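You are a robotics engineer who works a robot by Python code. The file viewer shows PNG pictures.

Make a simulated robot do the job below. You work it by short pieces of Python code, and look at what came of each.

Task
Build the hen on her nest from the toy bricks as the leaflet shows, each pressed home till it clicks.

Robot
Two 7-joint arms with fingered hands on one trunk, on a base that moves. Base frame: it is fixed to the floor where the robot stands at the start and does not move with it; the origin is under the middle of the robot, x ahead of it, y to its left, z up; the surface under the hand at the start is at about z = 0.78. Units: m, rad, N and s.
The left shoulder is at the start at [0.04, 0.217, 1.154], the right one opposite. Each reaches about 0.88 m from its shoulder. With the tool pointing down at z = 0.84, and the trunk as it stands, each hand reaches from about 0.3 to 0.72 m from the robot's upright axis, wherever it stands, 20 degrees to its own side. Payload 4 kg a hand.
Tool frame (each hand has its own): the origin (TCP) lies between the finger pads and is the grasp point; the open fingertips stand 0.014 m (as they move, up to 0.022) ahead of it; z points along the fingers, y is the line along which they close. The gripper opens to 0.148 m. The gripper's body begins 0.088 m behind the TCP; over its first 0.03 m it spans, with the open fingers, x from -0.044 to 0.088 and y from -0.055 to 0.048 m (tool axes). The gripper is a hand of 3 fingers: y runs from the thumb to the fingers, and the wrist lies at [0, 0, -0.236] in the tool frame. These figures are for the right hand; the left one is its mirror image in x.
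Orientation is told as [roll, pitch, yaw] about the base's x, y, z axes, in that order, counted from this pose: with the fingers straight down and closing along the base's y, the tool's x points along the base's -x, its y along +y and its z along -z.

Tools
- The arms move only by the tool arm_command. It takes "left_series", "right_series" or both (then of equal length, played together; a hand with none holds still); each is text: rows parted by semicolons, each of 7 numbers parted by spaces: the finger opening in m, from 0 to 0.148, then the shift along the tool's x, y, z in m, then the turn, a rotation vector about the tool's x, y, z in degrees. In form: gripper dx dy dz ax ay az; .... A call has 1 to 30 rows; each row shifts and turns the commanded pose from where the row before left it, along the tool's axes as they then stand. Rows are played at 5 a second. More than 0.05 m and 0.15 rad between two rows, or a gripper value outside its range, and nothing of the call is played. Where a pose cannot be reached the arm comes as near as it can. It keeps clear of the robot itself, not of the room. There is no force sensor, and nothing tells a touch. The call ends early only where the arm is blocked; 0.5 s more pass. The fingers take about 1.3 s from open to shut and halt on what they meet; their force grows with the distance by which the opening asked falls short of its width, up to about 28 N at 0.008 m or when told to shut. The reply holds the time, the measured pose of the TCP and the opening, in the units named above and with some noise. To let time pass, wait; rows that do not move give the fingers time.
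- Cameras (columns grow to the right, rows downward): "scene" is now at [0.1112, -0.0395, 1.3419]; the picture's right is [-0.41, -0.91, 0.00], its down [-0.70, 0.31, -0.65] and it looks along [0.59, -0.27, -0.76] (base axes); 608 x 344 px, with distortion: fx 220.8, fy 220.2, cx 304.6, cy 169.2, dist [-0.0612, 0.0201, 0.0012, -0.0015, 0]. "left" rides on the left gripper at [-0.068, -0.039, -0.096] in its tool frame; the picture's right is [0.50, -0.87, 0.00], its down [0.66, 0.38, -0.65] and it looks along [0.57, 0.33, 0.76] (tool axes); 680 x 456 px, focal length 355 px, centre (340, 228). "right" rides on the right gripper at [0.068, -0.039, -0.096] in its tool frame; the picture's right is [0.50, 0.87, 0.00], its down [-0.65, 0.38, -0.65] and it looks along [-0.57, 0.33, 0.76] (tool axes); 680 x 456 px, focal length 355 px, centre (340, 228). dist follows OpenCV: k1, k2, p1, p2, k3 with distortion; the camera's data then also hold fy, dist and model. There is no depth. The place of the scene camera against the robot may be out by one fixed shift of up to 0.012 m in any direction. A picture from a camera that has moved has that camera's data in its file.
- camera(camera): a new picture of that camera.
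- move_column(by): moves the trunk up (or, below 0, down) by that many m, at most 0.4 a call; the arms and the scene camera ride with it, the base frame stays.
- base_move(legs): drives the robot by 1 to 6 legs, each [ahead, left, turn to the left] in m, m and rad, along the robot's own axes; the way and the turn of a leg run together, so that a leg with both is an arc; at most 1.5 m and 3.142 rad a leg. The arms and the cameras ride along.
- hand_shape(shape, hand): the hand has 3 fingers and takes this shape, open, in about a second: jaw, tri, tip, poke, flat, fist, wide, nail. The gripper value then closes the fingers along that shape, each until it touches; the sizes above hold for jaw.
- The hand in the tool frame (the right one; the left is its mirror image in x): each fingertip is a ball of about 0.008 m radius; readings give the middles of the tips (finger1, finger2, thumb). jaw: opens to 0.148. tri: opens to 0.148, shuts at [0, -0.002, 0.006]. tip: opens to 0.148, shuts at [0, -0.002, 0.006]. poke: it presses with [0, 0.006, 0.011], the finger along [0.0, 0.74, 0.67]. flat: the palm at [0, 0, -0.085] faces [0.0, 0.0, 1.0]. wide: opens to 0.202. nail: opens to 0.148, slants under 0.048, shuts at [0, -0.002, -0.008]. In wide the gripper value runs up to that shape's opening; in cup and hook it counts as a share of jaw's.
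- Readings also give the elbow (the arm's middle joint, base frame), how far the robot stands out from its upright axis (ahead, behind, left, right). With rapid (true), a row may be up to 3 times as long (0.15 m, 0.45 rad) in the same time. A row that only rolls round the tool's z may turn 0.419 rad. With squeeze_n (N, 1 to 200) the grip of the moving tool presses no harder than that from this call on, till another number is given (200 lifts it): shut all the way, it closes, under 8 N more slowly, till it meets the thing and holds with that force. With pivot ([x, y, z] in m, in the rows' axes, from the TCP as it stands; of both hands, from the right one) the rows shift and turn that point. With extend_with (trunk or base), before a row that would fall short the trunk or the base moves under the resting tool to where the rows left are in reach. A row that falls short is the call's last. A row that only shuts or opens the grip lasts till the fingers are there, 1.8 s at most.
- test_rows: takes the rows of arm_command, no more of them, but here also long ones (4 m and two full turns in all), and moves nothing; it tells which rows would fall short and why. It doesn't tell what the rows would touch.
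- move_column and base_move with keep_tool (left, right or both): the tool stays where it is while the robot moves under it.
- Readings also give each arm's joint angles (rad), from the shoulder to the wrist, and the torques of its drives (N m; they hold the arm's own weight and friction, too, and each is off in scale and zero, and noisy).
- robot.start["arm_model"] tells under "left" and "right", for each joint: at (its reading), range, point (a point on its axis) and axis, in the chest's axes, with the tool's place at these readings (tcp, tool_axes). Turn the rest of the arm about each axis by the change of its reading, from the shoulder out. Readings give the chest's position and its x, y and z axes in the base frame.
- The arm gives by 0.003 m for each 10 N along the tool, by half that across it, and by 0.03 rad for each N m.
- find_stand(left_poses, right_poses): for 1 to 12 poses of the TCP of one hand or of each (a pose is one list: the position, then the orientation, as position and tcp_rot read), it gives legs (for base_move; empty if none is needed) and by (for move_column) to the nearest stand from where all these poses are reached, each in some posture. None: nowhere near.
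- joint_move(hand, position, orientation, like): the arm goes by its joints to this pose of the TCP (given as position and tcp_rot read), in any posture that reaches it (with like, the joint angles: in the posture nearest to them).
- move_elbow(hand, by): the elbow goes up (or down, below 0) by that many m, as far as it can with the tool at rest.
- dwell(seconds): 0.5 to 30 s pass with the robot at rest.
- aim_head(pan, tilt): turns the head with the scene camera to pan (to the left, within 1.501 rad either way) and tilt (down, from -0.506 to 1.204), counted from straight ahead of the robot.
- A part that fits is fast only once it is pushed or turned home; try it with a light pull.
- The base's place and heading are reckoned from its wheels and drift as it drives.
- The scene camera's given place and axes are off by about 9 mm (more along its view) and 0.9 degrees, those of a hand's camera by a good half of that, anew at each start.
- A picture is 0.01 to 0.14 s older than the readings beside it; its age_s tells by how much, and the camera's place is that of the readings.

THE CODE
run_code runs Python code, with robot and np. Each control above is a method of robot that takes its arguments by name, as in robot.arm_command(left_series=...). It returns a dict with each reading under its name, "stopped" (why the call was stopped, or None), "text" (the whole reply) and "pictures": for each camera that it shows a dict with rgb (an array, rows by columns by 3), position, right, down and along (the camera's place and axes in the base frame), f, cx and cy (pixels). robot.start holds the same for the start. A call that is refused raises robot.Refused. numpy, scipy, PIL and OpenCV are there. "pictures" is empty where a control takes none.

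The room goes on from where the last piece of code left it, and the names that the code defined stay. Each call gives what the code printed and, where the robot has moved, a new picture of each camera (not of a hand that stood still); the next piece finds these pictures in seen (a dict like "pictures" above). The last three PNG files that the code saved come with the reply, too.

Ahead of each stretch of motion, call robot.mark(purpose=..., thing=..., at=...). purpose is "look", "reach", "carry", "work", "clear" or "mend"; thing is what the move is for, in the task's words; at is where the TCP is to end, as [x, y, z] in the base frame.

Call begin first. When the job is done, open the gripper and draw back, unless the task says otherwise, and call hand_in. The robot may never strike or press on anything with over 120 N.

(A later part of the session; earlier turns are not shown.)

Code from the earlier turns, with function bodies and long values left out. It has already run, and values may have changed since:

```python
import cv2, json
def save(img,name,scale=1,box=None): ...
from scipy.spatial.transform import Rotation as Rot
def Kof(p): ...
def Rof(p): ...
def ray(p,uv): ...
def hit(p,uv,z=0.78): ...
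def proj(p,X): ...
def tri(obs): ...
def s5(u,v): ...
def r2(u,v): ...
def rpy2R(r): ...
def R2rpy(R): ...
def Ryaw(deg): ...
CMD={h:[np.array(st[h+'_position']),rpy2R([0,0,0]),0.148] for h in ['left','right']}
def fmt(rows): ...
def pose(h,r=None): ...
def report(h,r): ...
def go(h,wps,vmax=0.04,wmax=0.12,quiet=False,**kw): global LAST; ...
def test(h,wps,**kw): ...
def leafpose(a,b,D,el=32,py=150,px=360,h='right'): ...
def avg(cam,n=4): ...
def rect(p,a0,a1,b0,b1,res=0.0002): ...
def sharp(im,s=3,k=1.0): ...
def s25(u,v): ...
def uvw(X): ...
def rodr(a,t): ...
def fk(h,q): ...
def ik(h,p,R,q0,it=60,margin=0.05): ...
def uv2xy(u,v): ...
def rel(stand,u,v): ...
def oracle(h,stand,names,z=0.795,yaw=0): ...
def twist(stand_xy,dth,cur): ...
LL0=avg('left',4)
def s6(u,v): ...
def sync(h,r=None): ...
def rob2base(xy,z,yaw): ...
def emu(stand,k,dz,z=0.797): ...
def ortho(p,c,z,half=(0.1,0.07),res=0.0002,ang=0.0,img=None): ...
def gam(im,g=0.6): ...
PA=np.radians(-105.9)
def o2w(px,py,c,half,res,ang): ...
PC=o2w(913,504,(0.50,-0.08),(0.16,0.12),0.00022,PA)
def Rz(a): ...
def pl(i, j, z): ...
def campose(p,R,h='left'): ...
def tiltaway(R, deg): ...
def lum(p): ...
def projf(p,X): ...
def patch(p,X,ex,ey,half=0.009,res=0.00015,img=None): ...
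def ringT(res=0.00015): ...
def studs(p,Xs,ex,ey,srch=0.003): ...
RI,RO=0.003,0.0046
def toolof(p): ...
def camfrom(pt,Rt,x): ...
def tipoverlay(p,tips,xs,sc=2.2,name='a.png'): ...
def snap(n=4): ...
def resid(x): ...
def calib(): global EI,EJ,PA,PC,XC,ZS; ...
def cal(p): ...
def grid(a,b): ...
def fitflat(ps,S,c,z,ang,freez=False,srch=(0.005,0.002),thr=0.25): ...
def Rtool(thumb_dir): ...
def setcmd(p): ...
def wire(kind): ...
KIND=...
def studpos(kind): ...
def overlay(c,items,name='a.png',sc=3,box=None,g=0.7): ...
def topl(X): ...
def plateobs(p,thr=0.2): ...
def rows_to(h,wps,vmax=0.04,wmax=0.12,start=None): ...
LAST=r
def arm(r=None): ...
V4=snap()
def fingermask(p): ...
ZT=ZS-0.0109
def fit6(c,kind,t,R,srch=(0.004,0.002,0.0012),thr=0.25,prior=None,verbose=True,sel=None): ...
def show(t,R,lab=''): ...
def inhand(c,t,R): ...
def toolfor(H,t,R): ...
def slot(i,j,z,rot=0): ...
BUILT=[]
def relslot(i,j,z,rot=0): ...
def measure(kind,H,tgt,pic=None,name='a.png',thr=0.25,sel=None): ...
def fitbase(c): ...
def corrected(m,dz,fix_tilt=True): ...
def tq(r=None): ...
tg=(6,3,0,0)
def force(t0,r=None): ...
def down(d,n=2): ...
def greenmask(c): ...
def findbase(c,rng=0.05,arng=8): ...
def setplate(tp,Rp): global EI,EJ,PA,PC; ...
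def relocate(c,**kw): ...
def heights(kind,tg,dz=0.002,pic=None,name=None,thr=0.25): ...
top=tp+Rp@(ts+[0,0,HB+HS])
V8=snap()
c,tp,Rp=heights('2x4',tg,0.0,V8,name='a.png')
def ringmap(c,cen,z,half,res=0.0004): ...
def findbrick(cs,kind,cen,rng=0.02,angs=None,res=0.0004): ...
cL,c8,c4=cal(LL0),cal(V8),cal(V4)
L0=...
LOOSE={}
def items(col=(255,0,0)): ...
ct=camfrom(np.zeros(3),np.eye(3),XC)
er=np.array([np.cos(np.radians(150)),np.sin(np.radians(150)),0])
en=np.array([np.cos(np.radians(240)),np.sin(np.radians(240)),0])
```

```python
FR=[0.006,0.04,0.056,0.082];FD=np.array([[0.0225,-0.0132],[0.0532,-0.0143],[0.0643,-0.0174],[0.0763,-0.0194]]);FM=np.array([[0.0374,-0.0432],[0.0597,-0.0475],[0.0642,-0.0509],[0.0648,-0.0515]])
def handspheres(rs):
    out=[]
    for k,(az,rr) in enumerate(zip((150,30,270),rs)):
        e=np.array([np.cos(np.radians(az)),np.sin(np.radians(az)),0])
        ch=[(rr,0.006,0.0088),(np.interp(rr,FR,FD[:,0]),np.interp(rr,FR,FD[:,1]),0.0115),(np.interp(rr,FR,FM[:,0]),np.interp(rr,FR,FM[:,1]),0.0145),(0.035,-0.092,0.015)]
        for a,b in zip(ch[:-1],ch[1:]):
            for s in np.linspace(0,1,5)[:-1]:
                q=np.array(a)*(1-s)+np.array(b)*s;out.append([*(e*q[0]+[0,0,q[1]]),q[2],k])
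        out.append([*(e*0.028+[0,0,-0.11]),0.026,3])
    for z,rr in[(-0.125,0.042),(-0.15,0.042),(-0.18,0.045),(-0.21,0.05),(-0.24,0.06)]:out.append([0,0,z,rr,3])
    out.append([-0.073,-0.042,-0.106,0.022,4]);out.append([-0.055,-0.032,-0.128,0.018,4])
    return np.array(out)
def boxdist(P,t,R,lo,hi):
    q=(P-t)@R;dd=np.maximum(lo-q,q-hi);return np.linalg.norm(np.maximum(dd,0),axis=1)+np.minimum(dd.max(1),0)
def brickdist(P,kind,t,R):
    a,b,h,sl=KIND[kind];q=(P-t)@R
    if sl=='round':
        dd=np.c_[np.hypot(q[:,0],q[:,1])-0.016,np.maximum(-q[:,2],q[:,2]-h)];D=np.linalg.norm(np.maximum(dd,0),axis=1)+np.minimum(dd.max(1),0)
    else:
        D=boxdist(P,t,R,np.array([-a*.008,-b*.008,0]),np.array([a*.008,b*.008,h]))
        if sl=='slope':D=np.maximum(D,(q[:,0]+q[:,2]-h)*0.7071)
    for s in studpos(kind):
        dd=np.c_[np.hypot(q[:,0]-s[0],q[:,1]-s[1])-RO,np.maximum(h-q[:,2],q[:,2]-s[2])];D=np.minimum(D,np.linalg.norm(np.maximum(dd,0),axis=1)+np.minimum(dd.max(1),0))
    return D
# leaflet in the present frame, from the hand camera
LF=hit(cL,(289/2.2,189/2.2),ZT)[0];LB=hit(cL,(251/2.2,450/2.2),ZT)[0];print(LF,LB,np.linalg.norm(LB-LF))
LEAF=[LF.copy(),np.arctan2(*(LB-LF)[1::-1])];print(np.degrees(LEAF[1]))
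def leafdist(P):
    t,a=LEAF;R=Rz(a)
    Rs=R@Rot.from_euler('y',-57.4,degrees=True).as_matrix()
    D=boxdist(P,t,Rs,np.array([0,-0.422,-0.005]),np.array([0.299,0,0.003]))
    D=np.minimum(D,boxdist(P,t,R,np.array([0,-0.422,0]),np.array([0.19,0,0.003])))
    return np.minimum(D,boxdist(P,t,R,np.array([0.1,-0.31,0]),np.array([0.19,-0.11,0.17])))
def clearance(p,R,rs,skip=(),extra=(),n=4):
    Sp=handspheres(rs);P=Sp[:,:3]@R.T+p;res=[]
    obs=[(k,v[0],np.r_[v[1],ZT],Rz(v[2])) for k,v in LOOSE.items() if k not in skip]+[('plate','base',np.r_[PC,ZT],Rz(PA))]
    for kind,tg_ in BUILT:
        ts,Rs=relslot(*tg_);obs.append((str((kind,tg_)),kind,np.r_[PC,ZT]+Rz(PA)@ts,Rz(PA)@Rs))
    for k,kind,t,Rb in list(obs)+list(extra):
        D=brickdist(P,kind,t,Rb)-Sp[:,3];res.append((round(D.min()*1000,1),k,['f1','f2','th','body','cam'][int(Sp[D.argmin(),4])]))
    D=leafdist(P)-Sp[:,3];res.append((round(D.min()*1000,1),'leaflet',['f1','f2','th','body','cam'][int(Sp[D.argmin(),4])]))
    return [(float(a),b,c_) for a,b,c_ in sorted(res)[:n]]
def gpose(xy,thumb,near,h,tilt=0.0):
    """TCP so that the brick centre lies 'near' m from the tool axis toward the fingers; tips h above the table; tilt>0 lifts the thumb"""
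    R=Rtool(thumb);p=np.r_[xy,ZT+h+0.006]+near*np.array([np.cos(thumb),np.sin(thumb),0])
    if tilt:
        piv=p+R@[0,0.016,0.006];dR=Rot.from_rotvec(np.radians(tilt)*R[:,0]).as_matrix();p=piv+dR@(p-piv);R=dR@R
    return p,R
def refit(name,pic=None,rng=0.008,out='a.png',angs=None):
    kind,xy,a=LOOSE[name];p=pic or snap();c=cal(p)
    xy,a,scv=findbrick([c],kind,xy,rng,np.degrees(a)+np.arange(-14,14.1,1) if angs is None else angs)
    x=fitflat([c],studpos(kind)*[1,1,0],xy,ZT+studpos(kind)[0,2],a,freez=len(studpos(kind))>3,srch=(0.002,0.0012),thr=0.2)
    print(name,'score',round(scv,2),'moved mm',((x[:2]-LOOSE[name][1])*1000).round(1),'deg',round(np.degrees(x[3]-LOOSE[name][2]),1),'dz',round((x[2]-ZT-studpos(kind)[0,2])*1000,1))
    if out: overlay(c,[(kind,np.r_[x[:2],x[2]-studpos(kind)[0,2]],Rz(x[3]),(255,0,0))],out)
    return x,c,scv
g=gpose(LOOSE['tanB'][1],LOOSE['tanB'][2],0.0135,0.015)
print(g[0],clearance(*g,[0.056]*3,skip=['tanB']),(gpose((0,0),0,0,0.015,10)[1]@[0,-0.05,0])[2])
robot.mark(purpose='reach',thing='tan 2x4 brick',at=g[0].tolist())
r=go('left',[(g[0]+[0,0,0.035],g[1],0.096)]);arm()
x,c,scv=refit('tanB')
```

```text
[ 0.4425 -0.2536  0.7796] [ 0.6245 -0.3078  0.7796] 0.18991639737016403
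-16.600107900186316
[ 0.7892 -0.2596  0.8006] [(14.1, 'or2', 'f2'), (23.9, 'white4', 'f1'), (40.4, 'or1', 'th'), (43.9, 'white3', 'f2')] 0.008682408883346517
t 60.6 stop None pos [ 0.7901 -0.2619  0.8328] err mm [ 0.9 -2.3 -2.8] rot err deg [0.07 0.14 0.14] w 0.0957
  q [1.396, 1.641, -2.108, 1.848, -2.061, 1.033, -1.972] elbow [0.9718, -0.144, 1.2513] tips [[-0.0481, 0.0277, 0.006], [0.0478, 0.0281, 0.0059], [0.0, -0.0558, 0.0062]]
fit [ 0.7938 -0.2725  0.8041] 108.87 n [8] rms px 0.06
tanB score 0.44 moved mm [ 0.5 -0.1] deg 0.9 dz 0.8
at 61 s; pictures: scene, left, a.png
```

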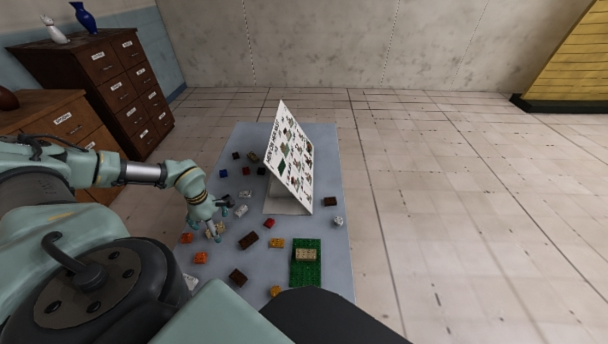

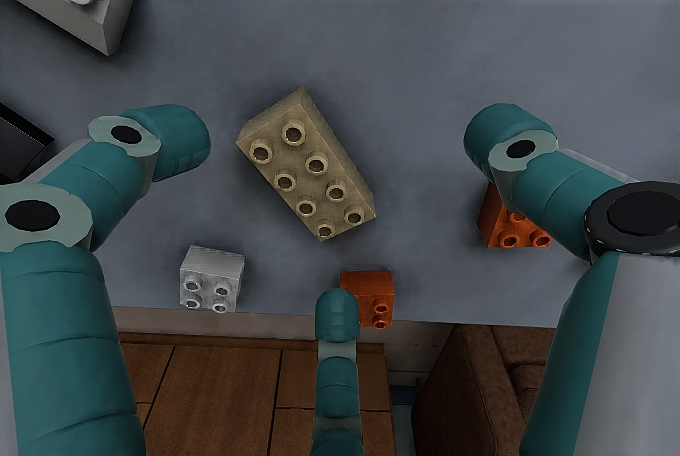

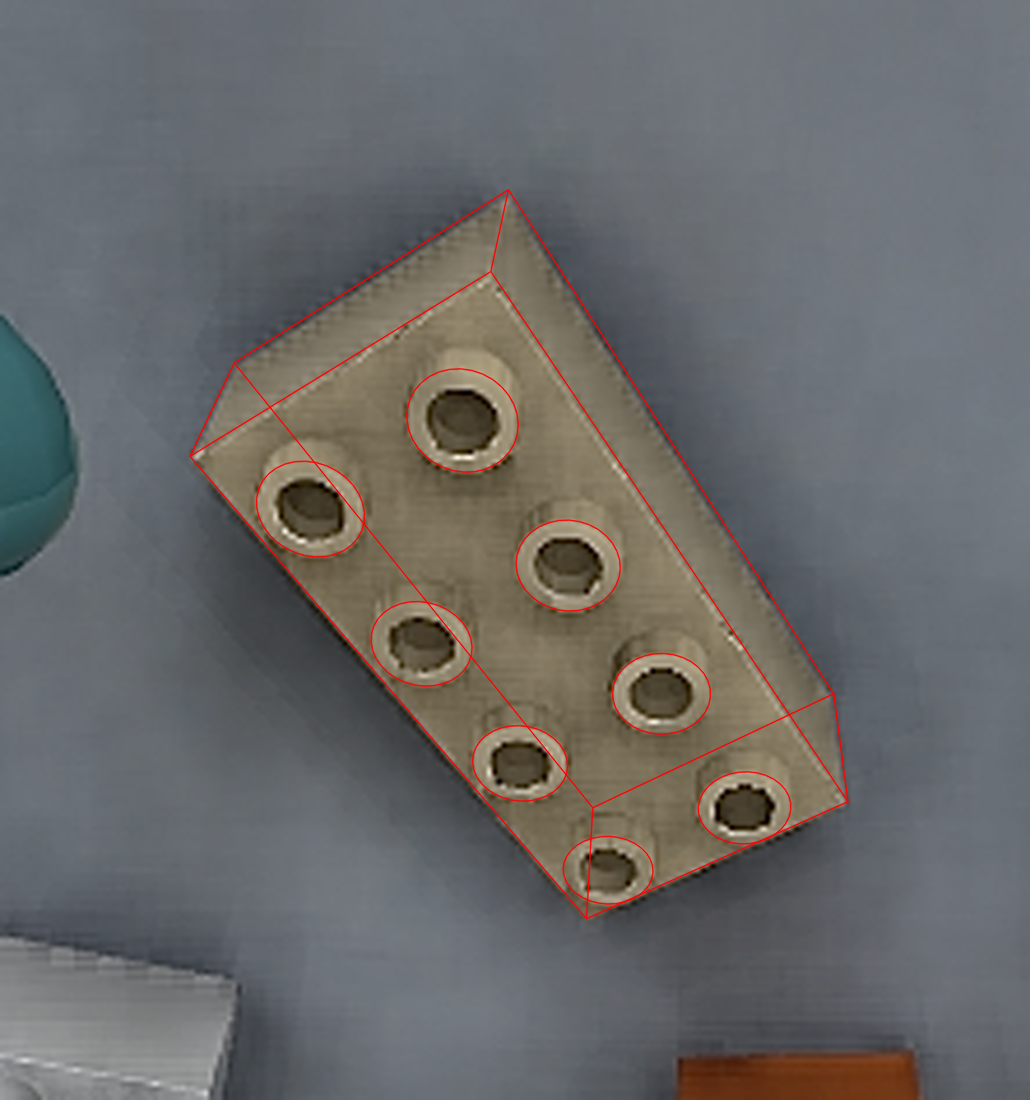

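```python
def relcmd(c,p,R):
    """command that brings the tool, as seen in picture c, to the pose p,R"""
    return CMD['left'][0]+(p-c['pt']),R@c['Rt'].T@CMD['left'][1]
def grasp(name,x,c,thumb,near,h,tilt=0.0,close=0.0,shift=(0,0),**kw):
    kind=LOOSE[name][0];zb=x[2]-studpos(kind)[0,2]
    p,R=gpose(x[:2]+np.array(shift),thumb,near,h,tilt);p[2]+=zb-ZT
    p,R=relcmd(c,p,R);w=CMD['left'][2]
    r=go('left',[(p+[0,0,0.008],R,w,2),(p,R,w,1),(p,R,w,1),(p,R,close,1)],**kw);arm()
    pic=snap();c=cal(pic);return pic,c,np.r_[x[:2],zb],Rz(x[3])
def findheld(c,kind,t,R,thr=0.25,out='a.png',span=(0,0.003,0.006,-0.003),rolls=(0,8,-8)):
    best=None;cen=studpos(kind).mean(0)
    for dy in span:
        for roll in rolls:
            Rn=Rot.from_rotvec(np.radians(roll)*c['Rt'][:,0]).as_matrix()@R;tn=t+R@cen-Rn@cen+c['Rt'][:,1]*dy
            import io,contextlib
            with contextlib.redirect_stdout(io.StringIO()): tn,Rn,q=fit6(c,kind,tn,Rn,thr=thr,verbose=False)
            if q is None: continue
            scv=(q[1]<0.4).sum()-np.median(q[1])
            if best is None or scv>best[0]:best=(scv,tn,Rn,q)
    _,t,R,q=best;H=inhand(c,t,R)
    print('held: n',q[0].sum(),'max px',q[1].max().round(2),'in hand',(H[0]*1000).round(1),'tilt',np.degrees(np.arcsin(H[1][:2,2])).round(1))
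    if out: overlay(c,[(kind,t,R,(255,0,0))],out)
    return H
pic,c,t,R=grasp('tanB',x,c,x[3],0.0135,0.015)
H=findheld(c,'2x4',t,R)
```

```text
t 65.7 stop None pos [ 0.7906 -0.2592  0.8012] err mm [ 1.4 -0.2 -1.3] rot err deg [0.11 0.13 0.25] w 0.0359
  q [1.332, 1.569, -2.164, 1.785, -2.03, 0.885, -1.876] elbow [0.9531, -0.1584, 1.2455] tips [[-0.0359, 0.0202, 0.005], [0.037, 0.0211, 0.0045], [-0.0002, -0.0037, 0.0033]]
held: n 8 max px 0.1 in hand [ 1.1 15.6 19.5] tilt [-0.1  7.4]
at 66 s; pictures: scene, left, a.png
```

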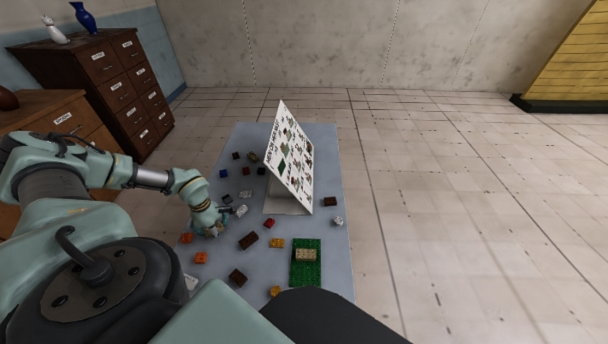

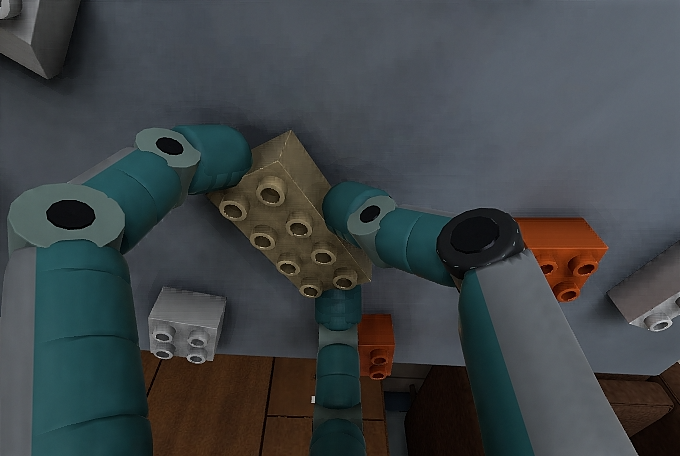

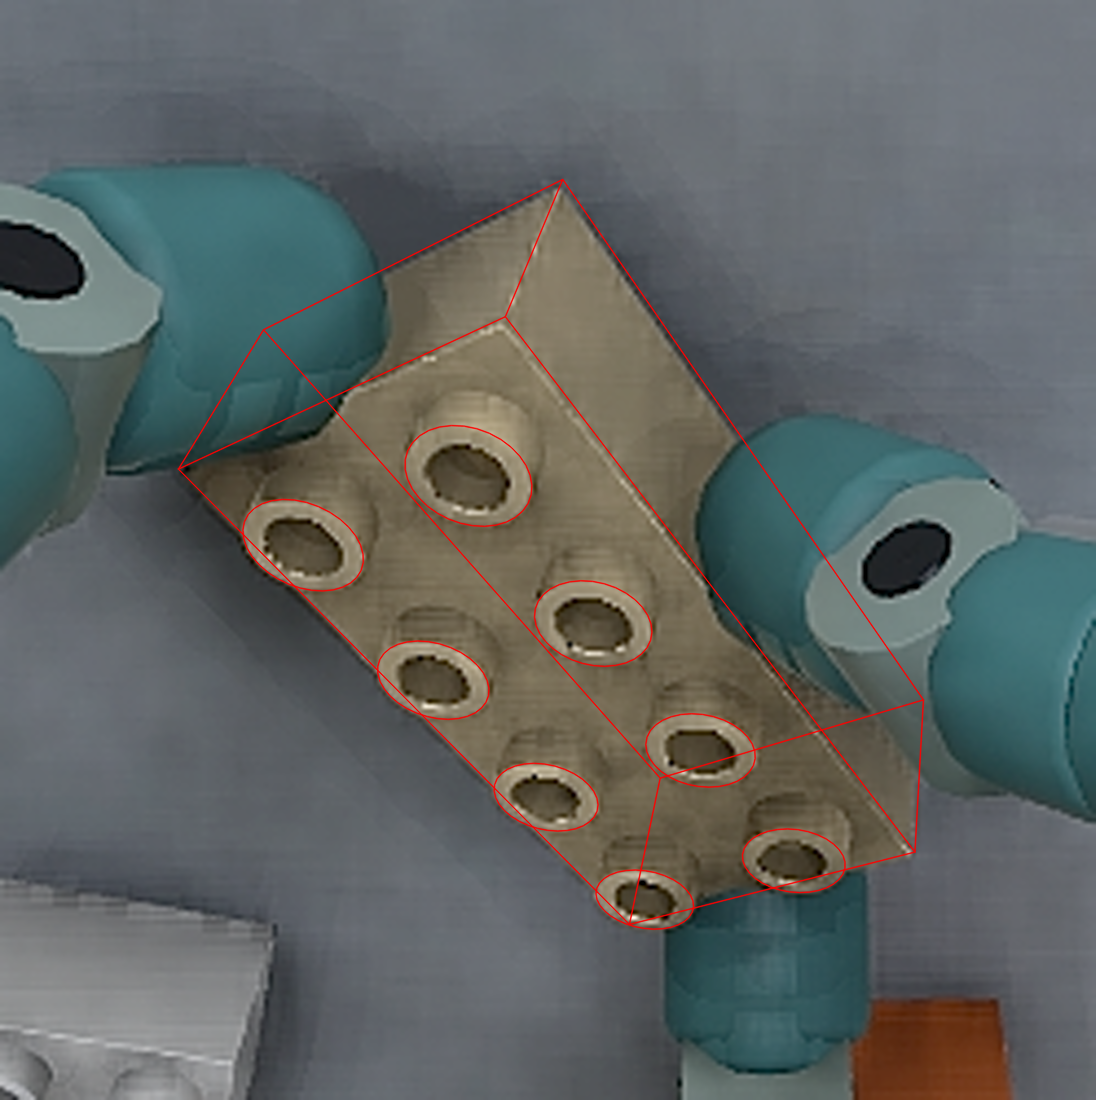

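```python
def slotw(tg):
    ts,Rs=relslot(*tg);return np.r_[PC,ZT]+Rz(PA)@ts,Rz(PA)@Rs
def smooth(pts,step=0.035,wmax=0.13):
    """rounded path through waypoints (p,R,g) from the commanded pose; returns single-row waypoints"""
    from scipy.interpolate import PchipInterpolator
    P=[CMD['left'][0]]+[np.array(w[0]) for w in pts];Rs=[CMD['left'][1]]+[w[1] for w in pts];gs=[CMD['left'][2]]+[w[2] for w in pts]
    rvs=[Rot.from_matrix(a.T@b).as_rotvec() for a,b in zip(Rs[:-1],Rs[1:])]
    L=np.r_[0,np.cumsum([max(np.linalg.norm(b-a)/step,np.linalg.norm(rv)/wmax,1.0) for a,b,rv in zip(P[:-1],P[1:],rvs)])]
    f=PchipInterpolator(L,np.array(P));n=int(np.ceil(L[-1]));out=[]
    for s in np.linspace(0,L[-1],n+1)[1:]:
        k=min(np.searchsorted(L,s,side='right')-1,len(pts)-1);u=(s-L[k])/(L[k+1]-L[k])
        out.append((f(s),Rs[k]@Rot.from_rotvec(rvs[k]*u).as_matrix(),gs[k]+(gs[k+1]-gs[k])*u,1))
    return out
def pathclear(wps,rs=None,skip=(),n=2):
    res=[]
    for k,w in enumerate(wps):
        res+=[(*q,k) for q in clearance(w[0],w[1],rs or [w[2]/2+0.008]*3,skip,n=2)]
    return sorted(res)[:n]
def carry(H,tg,lift,side=(0,0),hover=0.011,over=0.03,via=None,dry=False,rs=None):
    t,R=slotw(tg);t=t+Rz(PA)@np.r_[side,0]+[0,0,hover];pt,Rt=toolfor(H,t,R);p0,R0_,g=CMD['left']
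    z=max(p0[2]+lift,pt[2]+over);dv=(pt-p0)*[1,1,0];dv/=np.linalg.norm(dv)
    pts=[(np.r_[p0[:2],p0[2]+min(lift,0.035)],R0_,g)]+(via or [])+[(np.r_[pt[:2]-0.012*dv[:2],z],Rt,g),(pt+[0,0,0.012],Rt,g),(pt,Rt,g)]
    if not via and z>p0[2]+0.06: pts.insert(1,(np.r_[(p0+(pt-p0)*0.45)[:2],z],R0_@Rot.from_rotvec(0.45*Rot.from_matrix(R0_.T@Rt).as_rotvec()).as_matrix(),g))
    wps=smooth(pts);print(len(wps),'rows',pathclear(wps[1:],rs),'end',clearance(*toolfor(H,*slotw(tg)),rs or [0.04,0.04,0.004],n=3))
    rows,_=rows_to('left',wps);tx=robot.test_rows(left_series=fmt(rows))['text'].split('\n')[0];print(tx)
    if dry or not tx.startswith('every'): return None
    r=go('left',wps);arm();return r
tg=(4,3,0,180);LOOSE.pop('tanB')
robot.mark(purpose='carry',thing='tan 2x4 brick',at=toolfor(H,*slotw(tg))[0].tolist())
carry(H,tg,0.05,side=(-0.004,0),rs=[0.042,0.042,0.004])
m=measure('2x4',H,tg)
```

```text
13 rows [(8.7, 'plate', 'th', 11), (9.0, "('2x4', (6, 3, 0, 0))", 'f2', 11)] end [(-1.9, 'plate', 'th'), (3.7, "('2x4', (6, 3, 0, 0))", 'f2'), (58.6, 'yel', 'f2')]
every row is in reach
t 69.7 stop None pos [ 0.5178 -0.0484  0.8136] err mm [-1.6 -0.3 -0.7] rot err deg [ 0.04  0.35 -0.06] w 0.0338
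  q [1.223, 0.784, -2.056, 2.297, -2.85, 1.569, -1.307] elbow [0.6915, -0.2183, 1.1592] tips [[-0.0359, 0.0202, 0.005], [0.0366, 0.0195, 0.0048], [0.0006, -0.0035, 0.0036]]
2x4 n 8 med px 0.09 max 0.15
OFF mm [-2.79 -2.08 11.21] deg [-0.14 -2.73  0.32] | in hand [ 1.1 16.5 19.7] | base [ 0.2 -0.4] 0.7 [ 0.02 -0.01 -0.04]
at 70 s; pictures: scene, left, a.png
```

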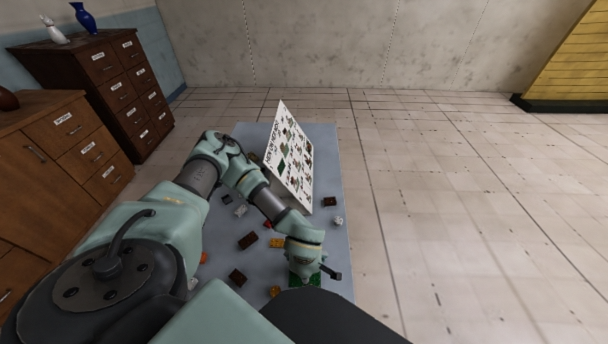

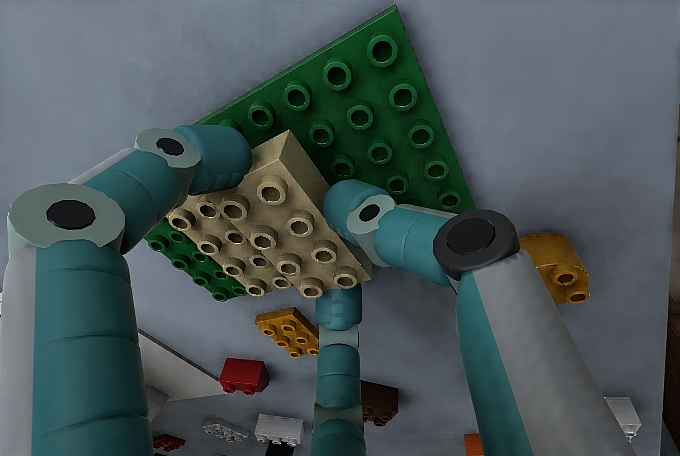

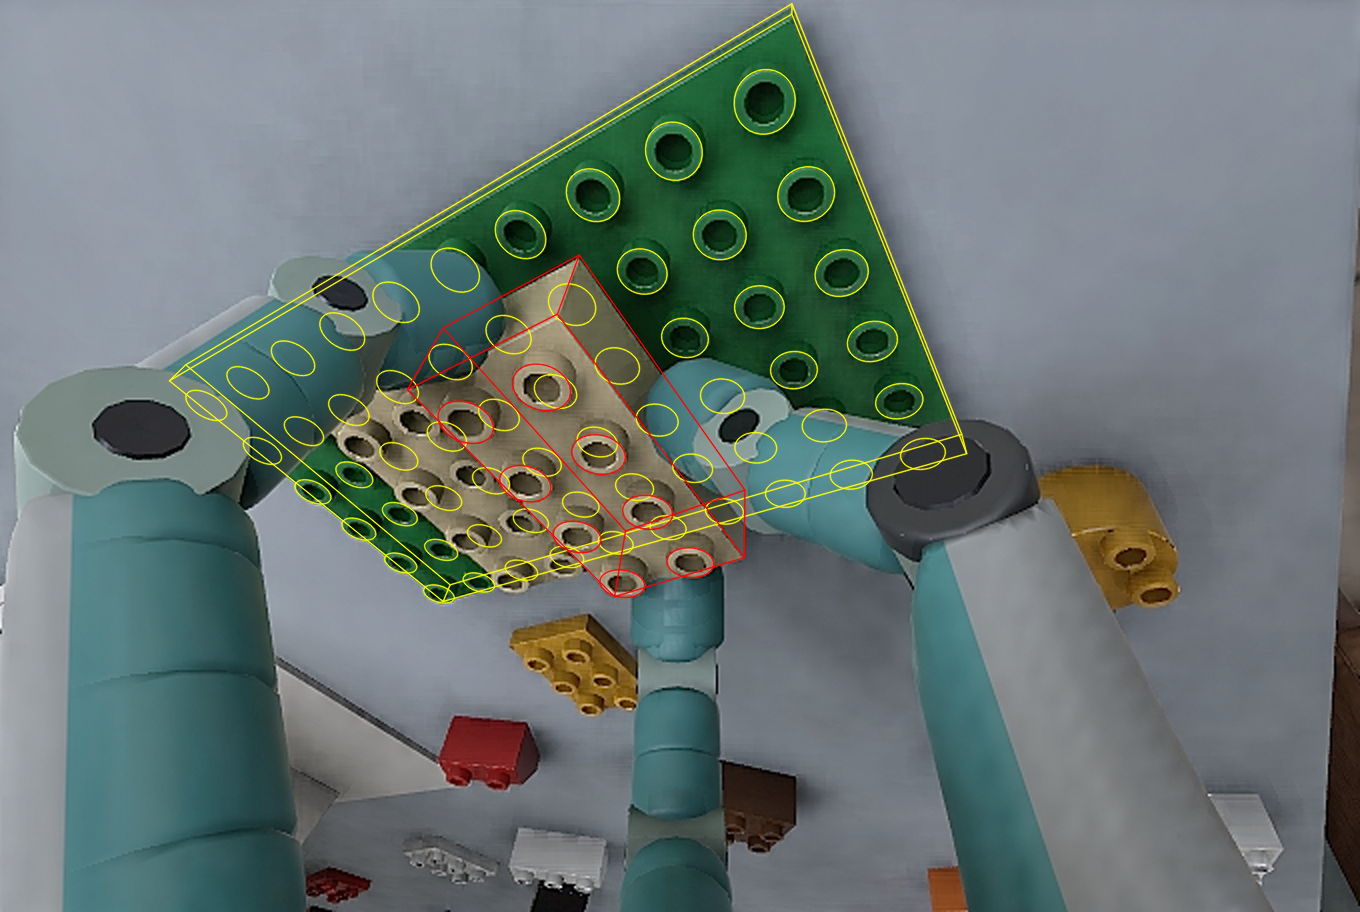

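```python
def align(kind,m,tg,dz=0.0055,tol=0.45,side=(0,0),maxit=3,fix_tilt=True,**kw):
    for it in range(maxit):
        p,R=corrected(m,dz,fix_tilt);p=p+Rz(PA)@np.r_[side,0]
        drop=CMD['left'][0][2]-p[2]
        go('left',[(p+[0,0,max(drop,0)*0.5],R,None,1),(p,R,None,1)] if drop>0.003 else [(p,R,None,1)],quiet=True)
        m=measure(kind,m['H'],tg,name=None,**kw)
        if np.abs(m['e'][:2]-np.array(side)*1000).max()<tol and abs(m['er'][2])<0.9 and (not fix_tilt or np.abs(m['er'][:2]).max()<1.5): return m,True
    return m,False
m,ok=align('2x4',m,tg,side=(-0.0002,0));print(ok)
if ok:
    tq0=tq();z0=CMD['left'][0][2]-m['e'][2]/1000
    robot.mark(purpose='work',thing='tan 2x4 brick',at=[*CMD['left'][0][:2],z0])
    down(0.007,5);m=measure('2x4',m['H'],tg);arm()
```

```text
2x4 n 8 med px 0.12 max 0.23
OFF mm [0.5  1.17 5.59] deg [-0.05 -0.51  0.06] | in hand [ 1.  16.5 19.6] | base [ 0.2 -0.9] 0.3 [-0.07 -0.02  0.02]
2x4 n 8 med px 0.09 max 0.19
OFF mm [-0.36  0.55  6.13] deg [ 0.07 -0.89  0.14] | in hand [ 1.2 16.6 19.8] | base [ 1.1 -0.2] 0.6 [-0.   -0.01  0.07]
2x4 n 8 med px 0.06 max 0.14
OFF mm [-0.04 -0.04  5.13] deg [ 0.07 -0.1  -0.36] | in hand [ 1.1 16.7 19.8] | base [ 0.4 -0.9] 0.8 [-0.06  0.02  0.06]
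True
t 73.7 stop None pos [ 0.5196 -0.0513  0.8053] err mm [0.7 0.2 8.3] rot err deg [-0.53  0.48  0.18] w 0.0356
  F [ -4.8  -1.  -24.4] [ 7.15  1.08  1.19 -0.39 -0.65 -0.35 -0.04] [[-0.035, 0.0194, 0.004], [0.0372, 0.0203, 0.0041], [0.0, -0.0021, 0.0032]]
2x4 n 8 med px 0.07 max 0.13
OFF mm [ 0.01 -0.    2.71] deg [ 0.02 -0.11  0.01] | in hand [ 1.4 17.2 17.6] | base [-0.5 -0.3] 0.4 [ 0.02 -0.02 -0.24]
  q [1.21, 0.812, -2.028, 2.232, -2.74, 1.468, -1.374] elbow [0.7024, -0.2199, 1.1584] tips [[-0.035, 0.0194, 0.004], [0.0372, 0.0203, 0.0041], [0.0, -0.0021, 0.0032]]
at 74 s; pictures: scene, left, a.png
```

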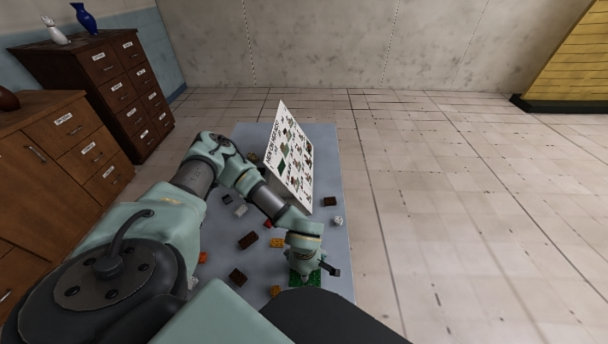

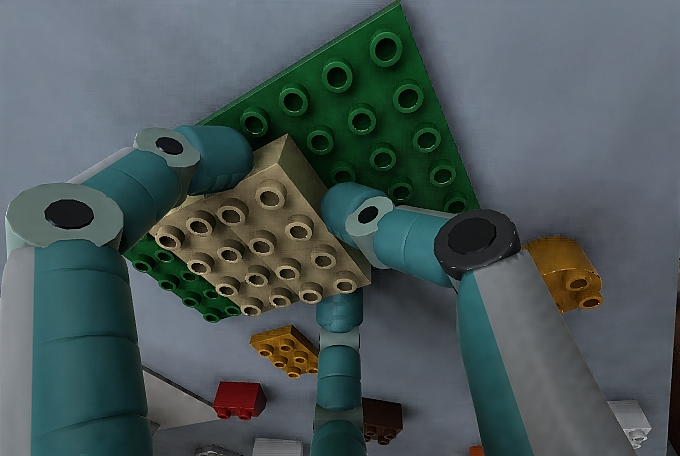

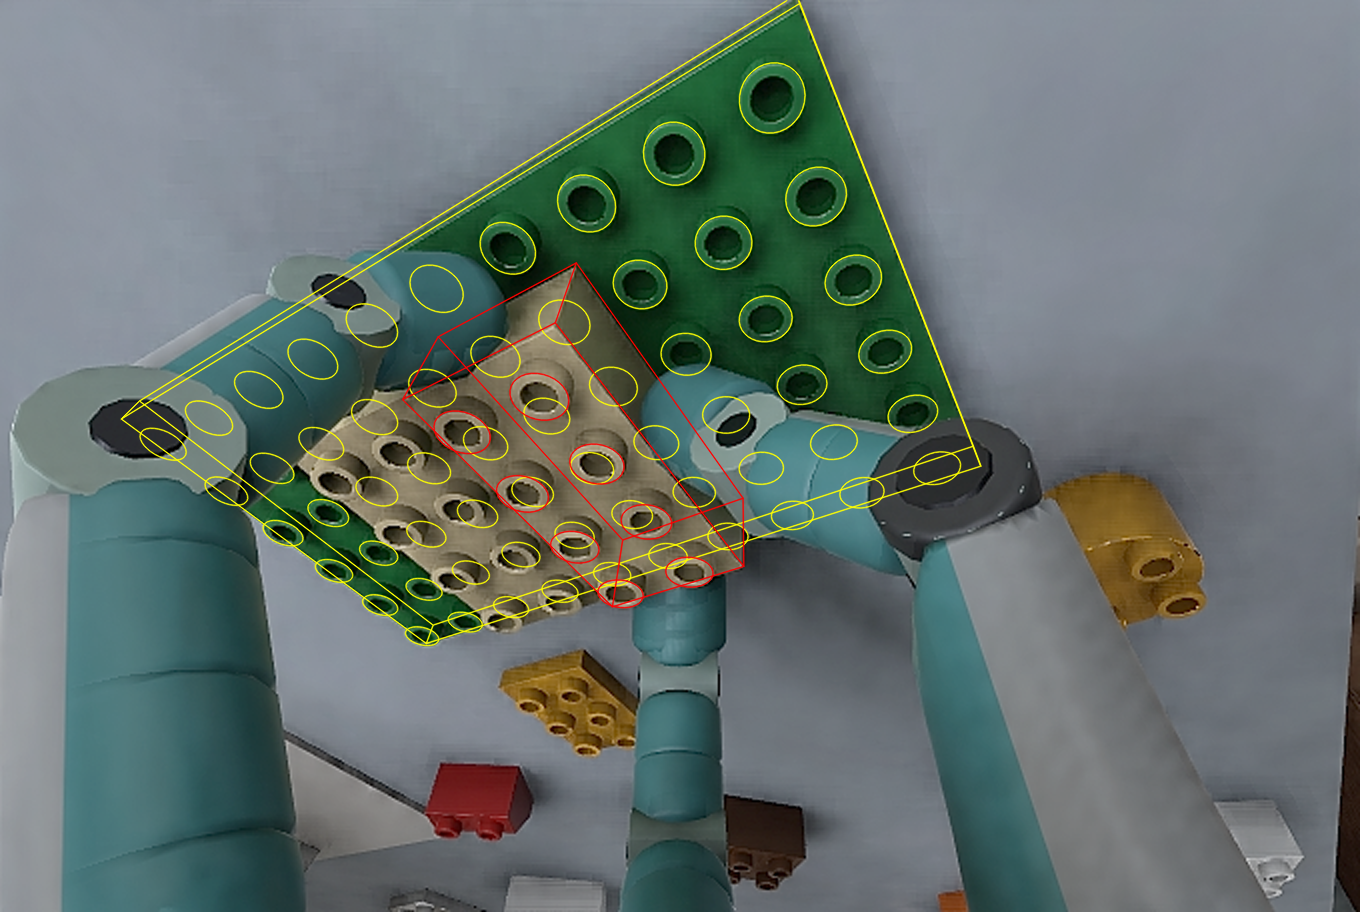

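```python
down(0.0125,3);m=measure('2x4',m['H'],tg,name=None);arm()
```

```text
t 74.6 stop None pos [ 0.5192 -0.052   0.8013] err mm [ 0.3 -0.5  9.8] rot err deg [-0.64  0.51  0.18] w 0.0361
  F [ -5.8  -2.7 -27.1] [ 7.21  1.43  1.32 -1.49 -0.77 -0.63 -0.11] [[-0.035, 0.0194, 0.004], [0.0372, 0.0203, 0.0041], [-0.0005, -0.0009, 0.0018]]
2x4 n 8 med px 0.08 max 0.14
OFF mm [0.12 0.15 0.19] deg [0.1  1.18 0.06] | in hand [ 1.6 17.9 16.8] | base [ 0.1 -0.5] -0.2 [-0.07 -0.   -0.21]
  q [1.201, 0.806, -2.03, 2.224, -2.747, 1.464, -1.37] elbow [0.7021, -0.2162, 1.1552] tips [[-0.035, 0.0194, 0.004], [0.0372, 0.0203, 0.0041], [-0.0005, -0.0009, 0.0018]]
at 75 s; pictures: scene, left
```

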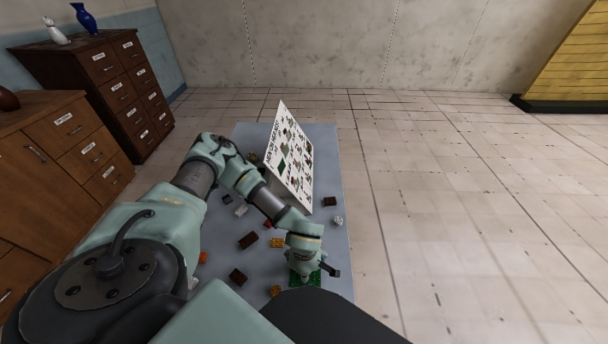

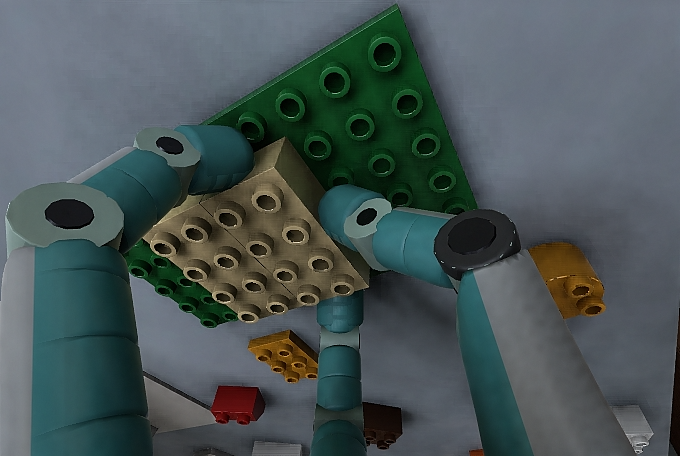

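```python
def release(m,wc,up=6.0,rise=0.045,w_end=None,piv_y=0.02,unload=0.001,margin=0.018,w0=None):
    """let go: ease the squeeze, lean the thumb up about the pinch line, open, rise"""
    c=m['c'];Rt=c['Rt'];p=CMD['left'][0].copy();p[2]=c['pt'][2]+unload;R=CMD['left'][1]
    tilt=np.degrees(np.arcsin(-R[2,1]))      # >0: thumb is up
    rot=max(up-tilt,0);piv=p+R@[0,piv_y,0.006];wps=[]
    w0=CMD['left'][2] if w0 is None else w0
    n=max(2,int(np.ceil((wc-0.004-w0)/0.02)))
    wps.append((p,R,max(w0,0.004),1))
    for k in range(1,n+1):
        dR=Rot.from_rotvec(np.radians(rot*min(1,k/max(n-1,1)))*R[:,0]).as_matrix();pk=piv+dR@(p-piv);Rk=dR@R
        wps.append((pk,Rk,w0+(wc-0.004-w0)*k/n,1))
    wo=wc+margin
    wps+=[(pk+[0,0,0.001],Rk,wc+margin*0.6,1),(pk+[0,0,0.004],Rk,wo,1),(pk+[0,0,0.014],Rk,wo,1),(pk+[0,0,0.03],Rk,wo,1),(pk+[0,0,max(rise,0.031)],Rk,w_end or wo,1)]
    r=go('left',wps,squeeze_n=1);arm();return r
def seatcheck(which=None,pic=None,name='a.png',thr=0.25):
    p=pic or snap();c=cal(p);tp,Rp=fitbase(c);show(tp,Rp,'base');it=[('base',tp,Rp,(255,255,0))]
    for kind,tg_ in (BUILT if which is None else [BUILT[k] for k in which]):
        ts,Rs=relslot(*tg_);tb,Rb,q=fit6(c,kind,tp+Rp@ts,Rp@Rs,srch=(0.003,0.0015),thr=thr,verbose=False)
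        if q is not None: print(' ',kind,tg_,'n',q[0].sum(),'px',q[1].max().round(2),'off',((Rp.T@(tb-tp)-ts)*1000).round(2),'deg',Rot.from_matrix(Rp.T@Rb@Rs.T).as_rotvec(degrees=True).round(2))
        it.append((kind,tp+Rp@ts,Rp@Rs,(255,0,0)))
    if name: overlay(c,it,name,sc=2,box=(0,0,680,456))
    return c,tp,Rp
BUILT.append(('2x4',tg))
robot.mark(purpose='clear',thing='tan 2x4 brick',at=(m['c']['pt']+[0,0,0.045]).tolist())
release(m,0.066,unload=0.002)
c,tp,Rp=seatcheck()
```

```text
t 77.7 stop None pos [ 0.5195 -0.0538  0.853 ] err mm [ 0.9 -1.3  1.3] rot err deg [0.14 0.21 0.06] w 0.0847
  q [1.344, 0.894, -1.977, 2.238, -2.363, 1.386, -1.552] elbow [0.722, -0.2323, 1.1959] tips [[-0.0438, 0.0251, 0.0069], [0.0437, 0.024, 0.0057], [0.001, -0.0501, 0.0057]]
base plate frame mm [1.94 1.46 0.25] rpy [ 0.    0.   -0.29]
  2x4 (6, 3, 0, 0) n 8 px 0.27 off [ 0.09 -0.1   0.15] deg [-0.16 -0.23 -0.  ]
  2x4 (4, 3, 0, 180) n 8 px 0.14 off [0.05 0.12 0.18] deg [0.12 1.15 0.03]
at 78 s; pictures: scene, left, a.png
```

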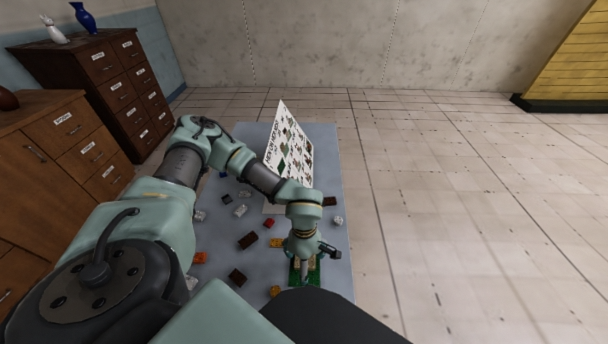

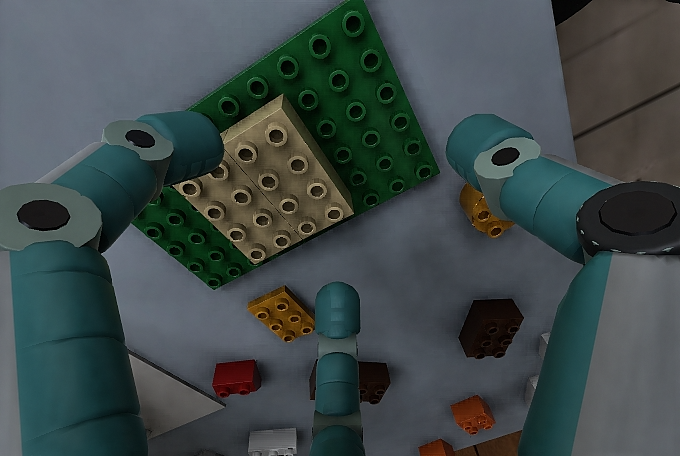

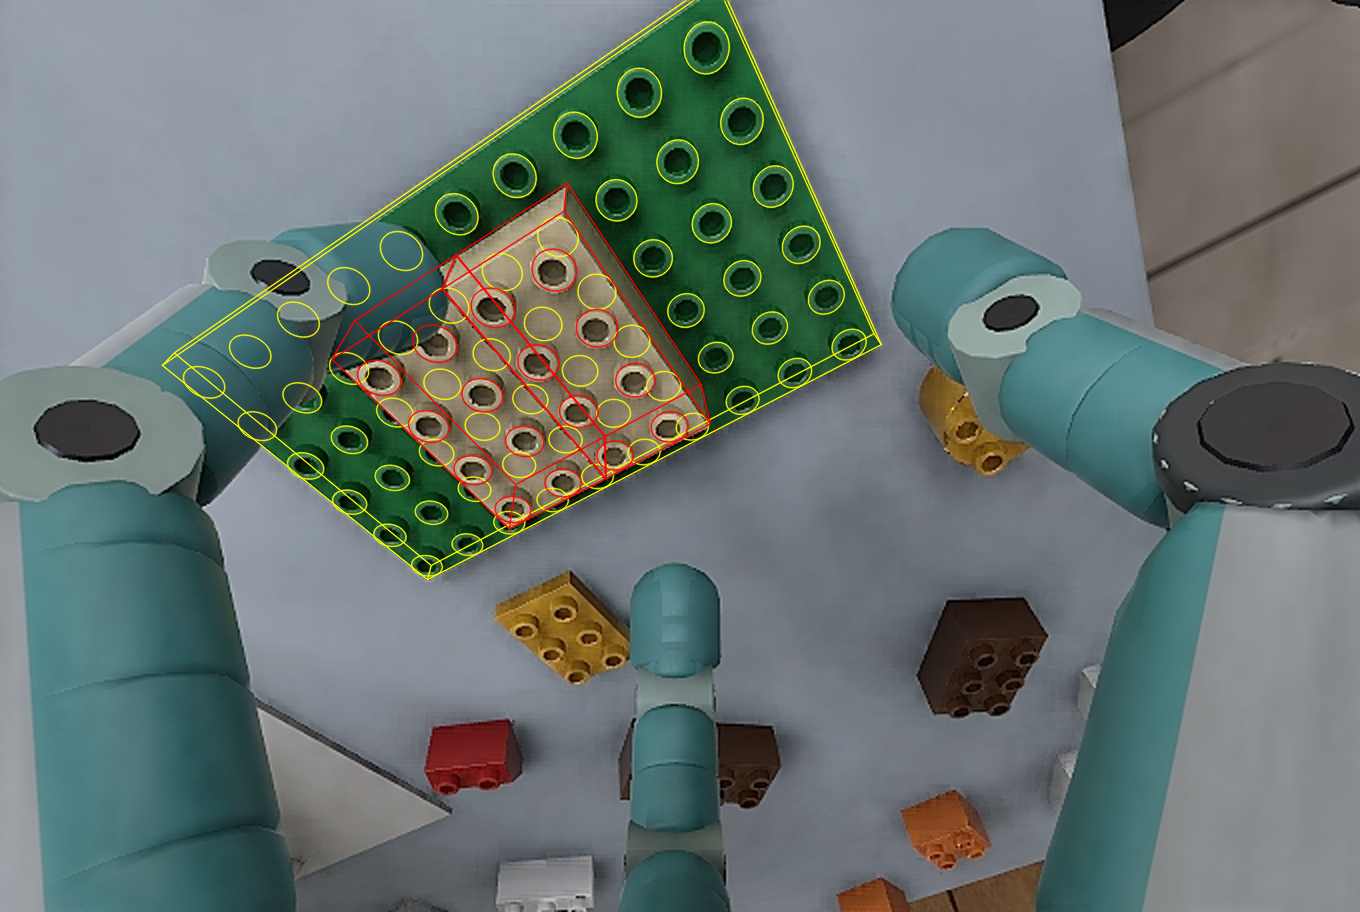

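```python
setplate(tp,Rp)
def tf(xy): return (Rz(LEAF[1]).T@np.r_[np.array(xy)[:2]-LEAF[0][:2],0])[:2]
def ft(u,v): return (LEAF[0]+Rz(LEAF[1])@[u,v,0])[:2]
print('corners',tf(hit(cL,(437,119),ZT)[0]),tf(hit(cL,(267,350),ZT)[0]),'robot',tf(LAST['robot x, y, heading']),np.degrees(LAST['robot x, y, heading'][2]-LEAF[1]),'plate',tf(PC))
def plan_legs(goals):
    cur=np.array(LAST['robot x, y, heading']);legs=[];dmin=9
    for u,v,hd in goals:
        g=ft(u,v);dth=(np.radians(hd)+LEAF[1]-cur[2]+np.pi)%(2*np.pi)-np.pi;w=twist(g,dth,cur);legs.append([float(w[0]),float(w[1]),float(dth)])
        for s in np.linspace(0.1,1,10):
            t=dth*s;V=np.array([[np.sin(t),-(1-np.cos(t))],[1-np.cos(t),np.sin(t)]])/dth if abs(dth)>1e-6 else np.eye(2)*s
            q=tf(cur[:2]+Rz(cur[2])[:2,:2]@V@w);dd=np.hypot(max(q[0]-0.458,-0.135-q[0],0),max(q[1]-0.323,0));print(q.round(2),round(dd,3),end='; ')
        print();cur=np.r_[g,cur[2]+dth]
    return legs,cur
legs,endp=plan_legs([(0.54,0.67,-138),(0.785,0.24,165)]);print(legs)
STAND_A=(*tf(LAST['robot x, y, heading']),np.degrees(LAST['robot x, y, heading'][2]-LEAF[1]))
```

```text
corners [-0.1307  0.3314] [0.4614 0.3333] robot [0.0016 0.5979] -122.34215741903832 plate [0.0175 0.1789]
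[0.05 0.61] 0.289; [0.11 0.62] 0.301; [0.16 0.63] 0.312; [0.21 0.64] 0.321; [0.27 0.65] 0.329; [0.32 0.66] 0.336; [0.38 0.66] 0.341; [0.43 0.67] 0.344; [0.49 0.67] 0.348; [0.54 0.67] 0.357; 
[0.58 0.64] 0.341; [0.62 0.61] 0.328; [0.66 0.57] 0.318; [0.69 0.53] 0.31; [0.72 0.49] 0.306; [0.74 0.44] 0.306; [0.76 0.39] 0.309; [0.77 0.34] 0.315; [0.78 0.29] 0.323; [0.79 0.24] 0.327; 
[[-0.40365174977152174, 0.36598380419562404, -0.2732809067967481], [-0.14370217346277145, 0.495494893459525, -0.9948376736367681]]
at 78 s; pictures: none, as the robot has not moved
```

```python
robot.mark(purpose='reach',thing='tan 2x4 brick',at=[0.632,-0.647,0.80])
r=robot.base_move(legs=legs);LAST=r;print({k:r.get(k) for k in('stopped','cut short','robot x, y, heading','left_position','left_elbow','time')},endp)
V9=snap();c9=cal(V9);S9=avg('scene',6)
overlay(c9,items()+[('base',np.r_[PC,ZT],Rz(PA),(255,255,0))],sc=2,box=(0,0,680,456));save(S9['rgb'],'b.png',2.5)
```

```text
{'stopped': None, 'cut short': 'leg 2', 'robot x, y, heading': [1.2621, -0.232, 2.554], 'left_position': [0.8768, -0.24, 0.8518], 'left_elbow': [0.7627, -0.4823, 1.1976], 'time': 84.0} [ 1.2634 -0.2479 -3.6931]
at 84 s; pictures: scene, right, left, a.png, b.png
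```

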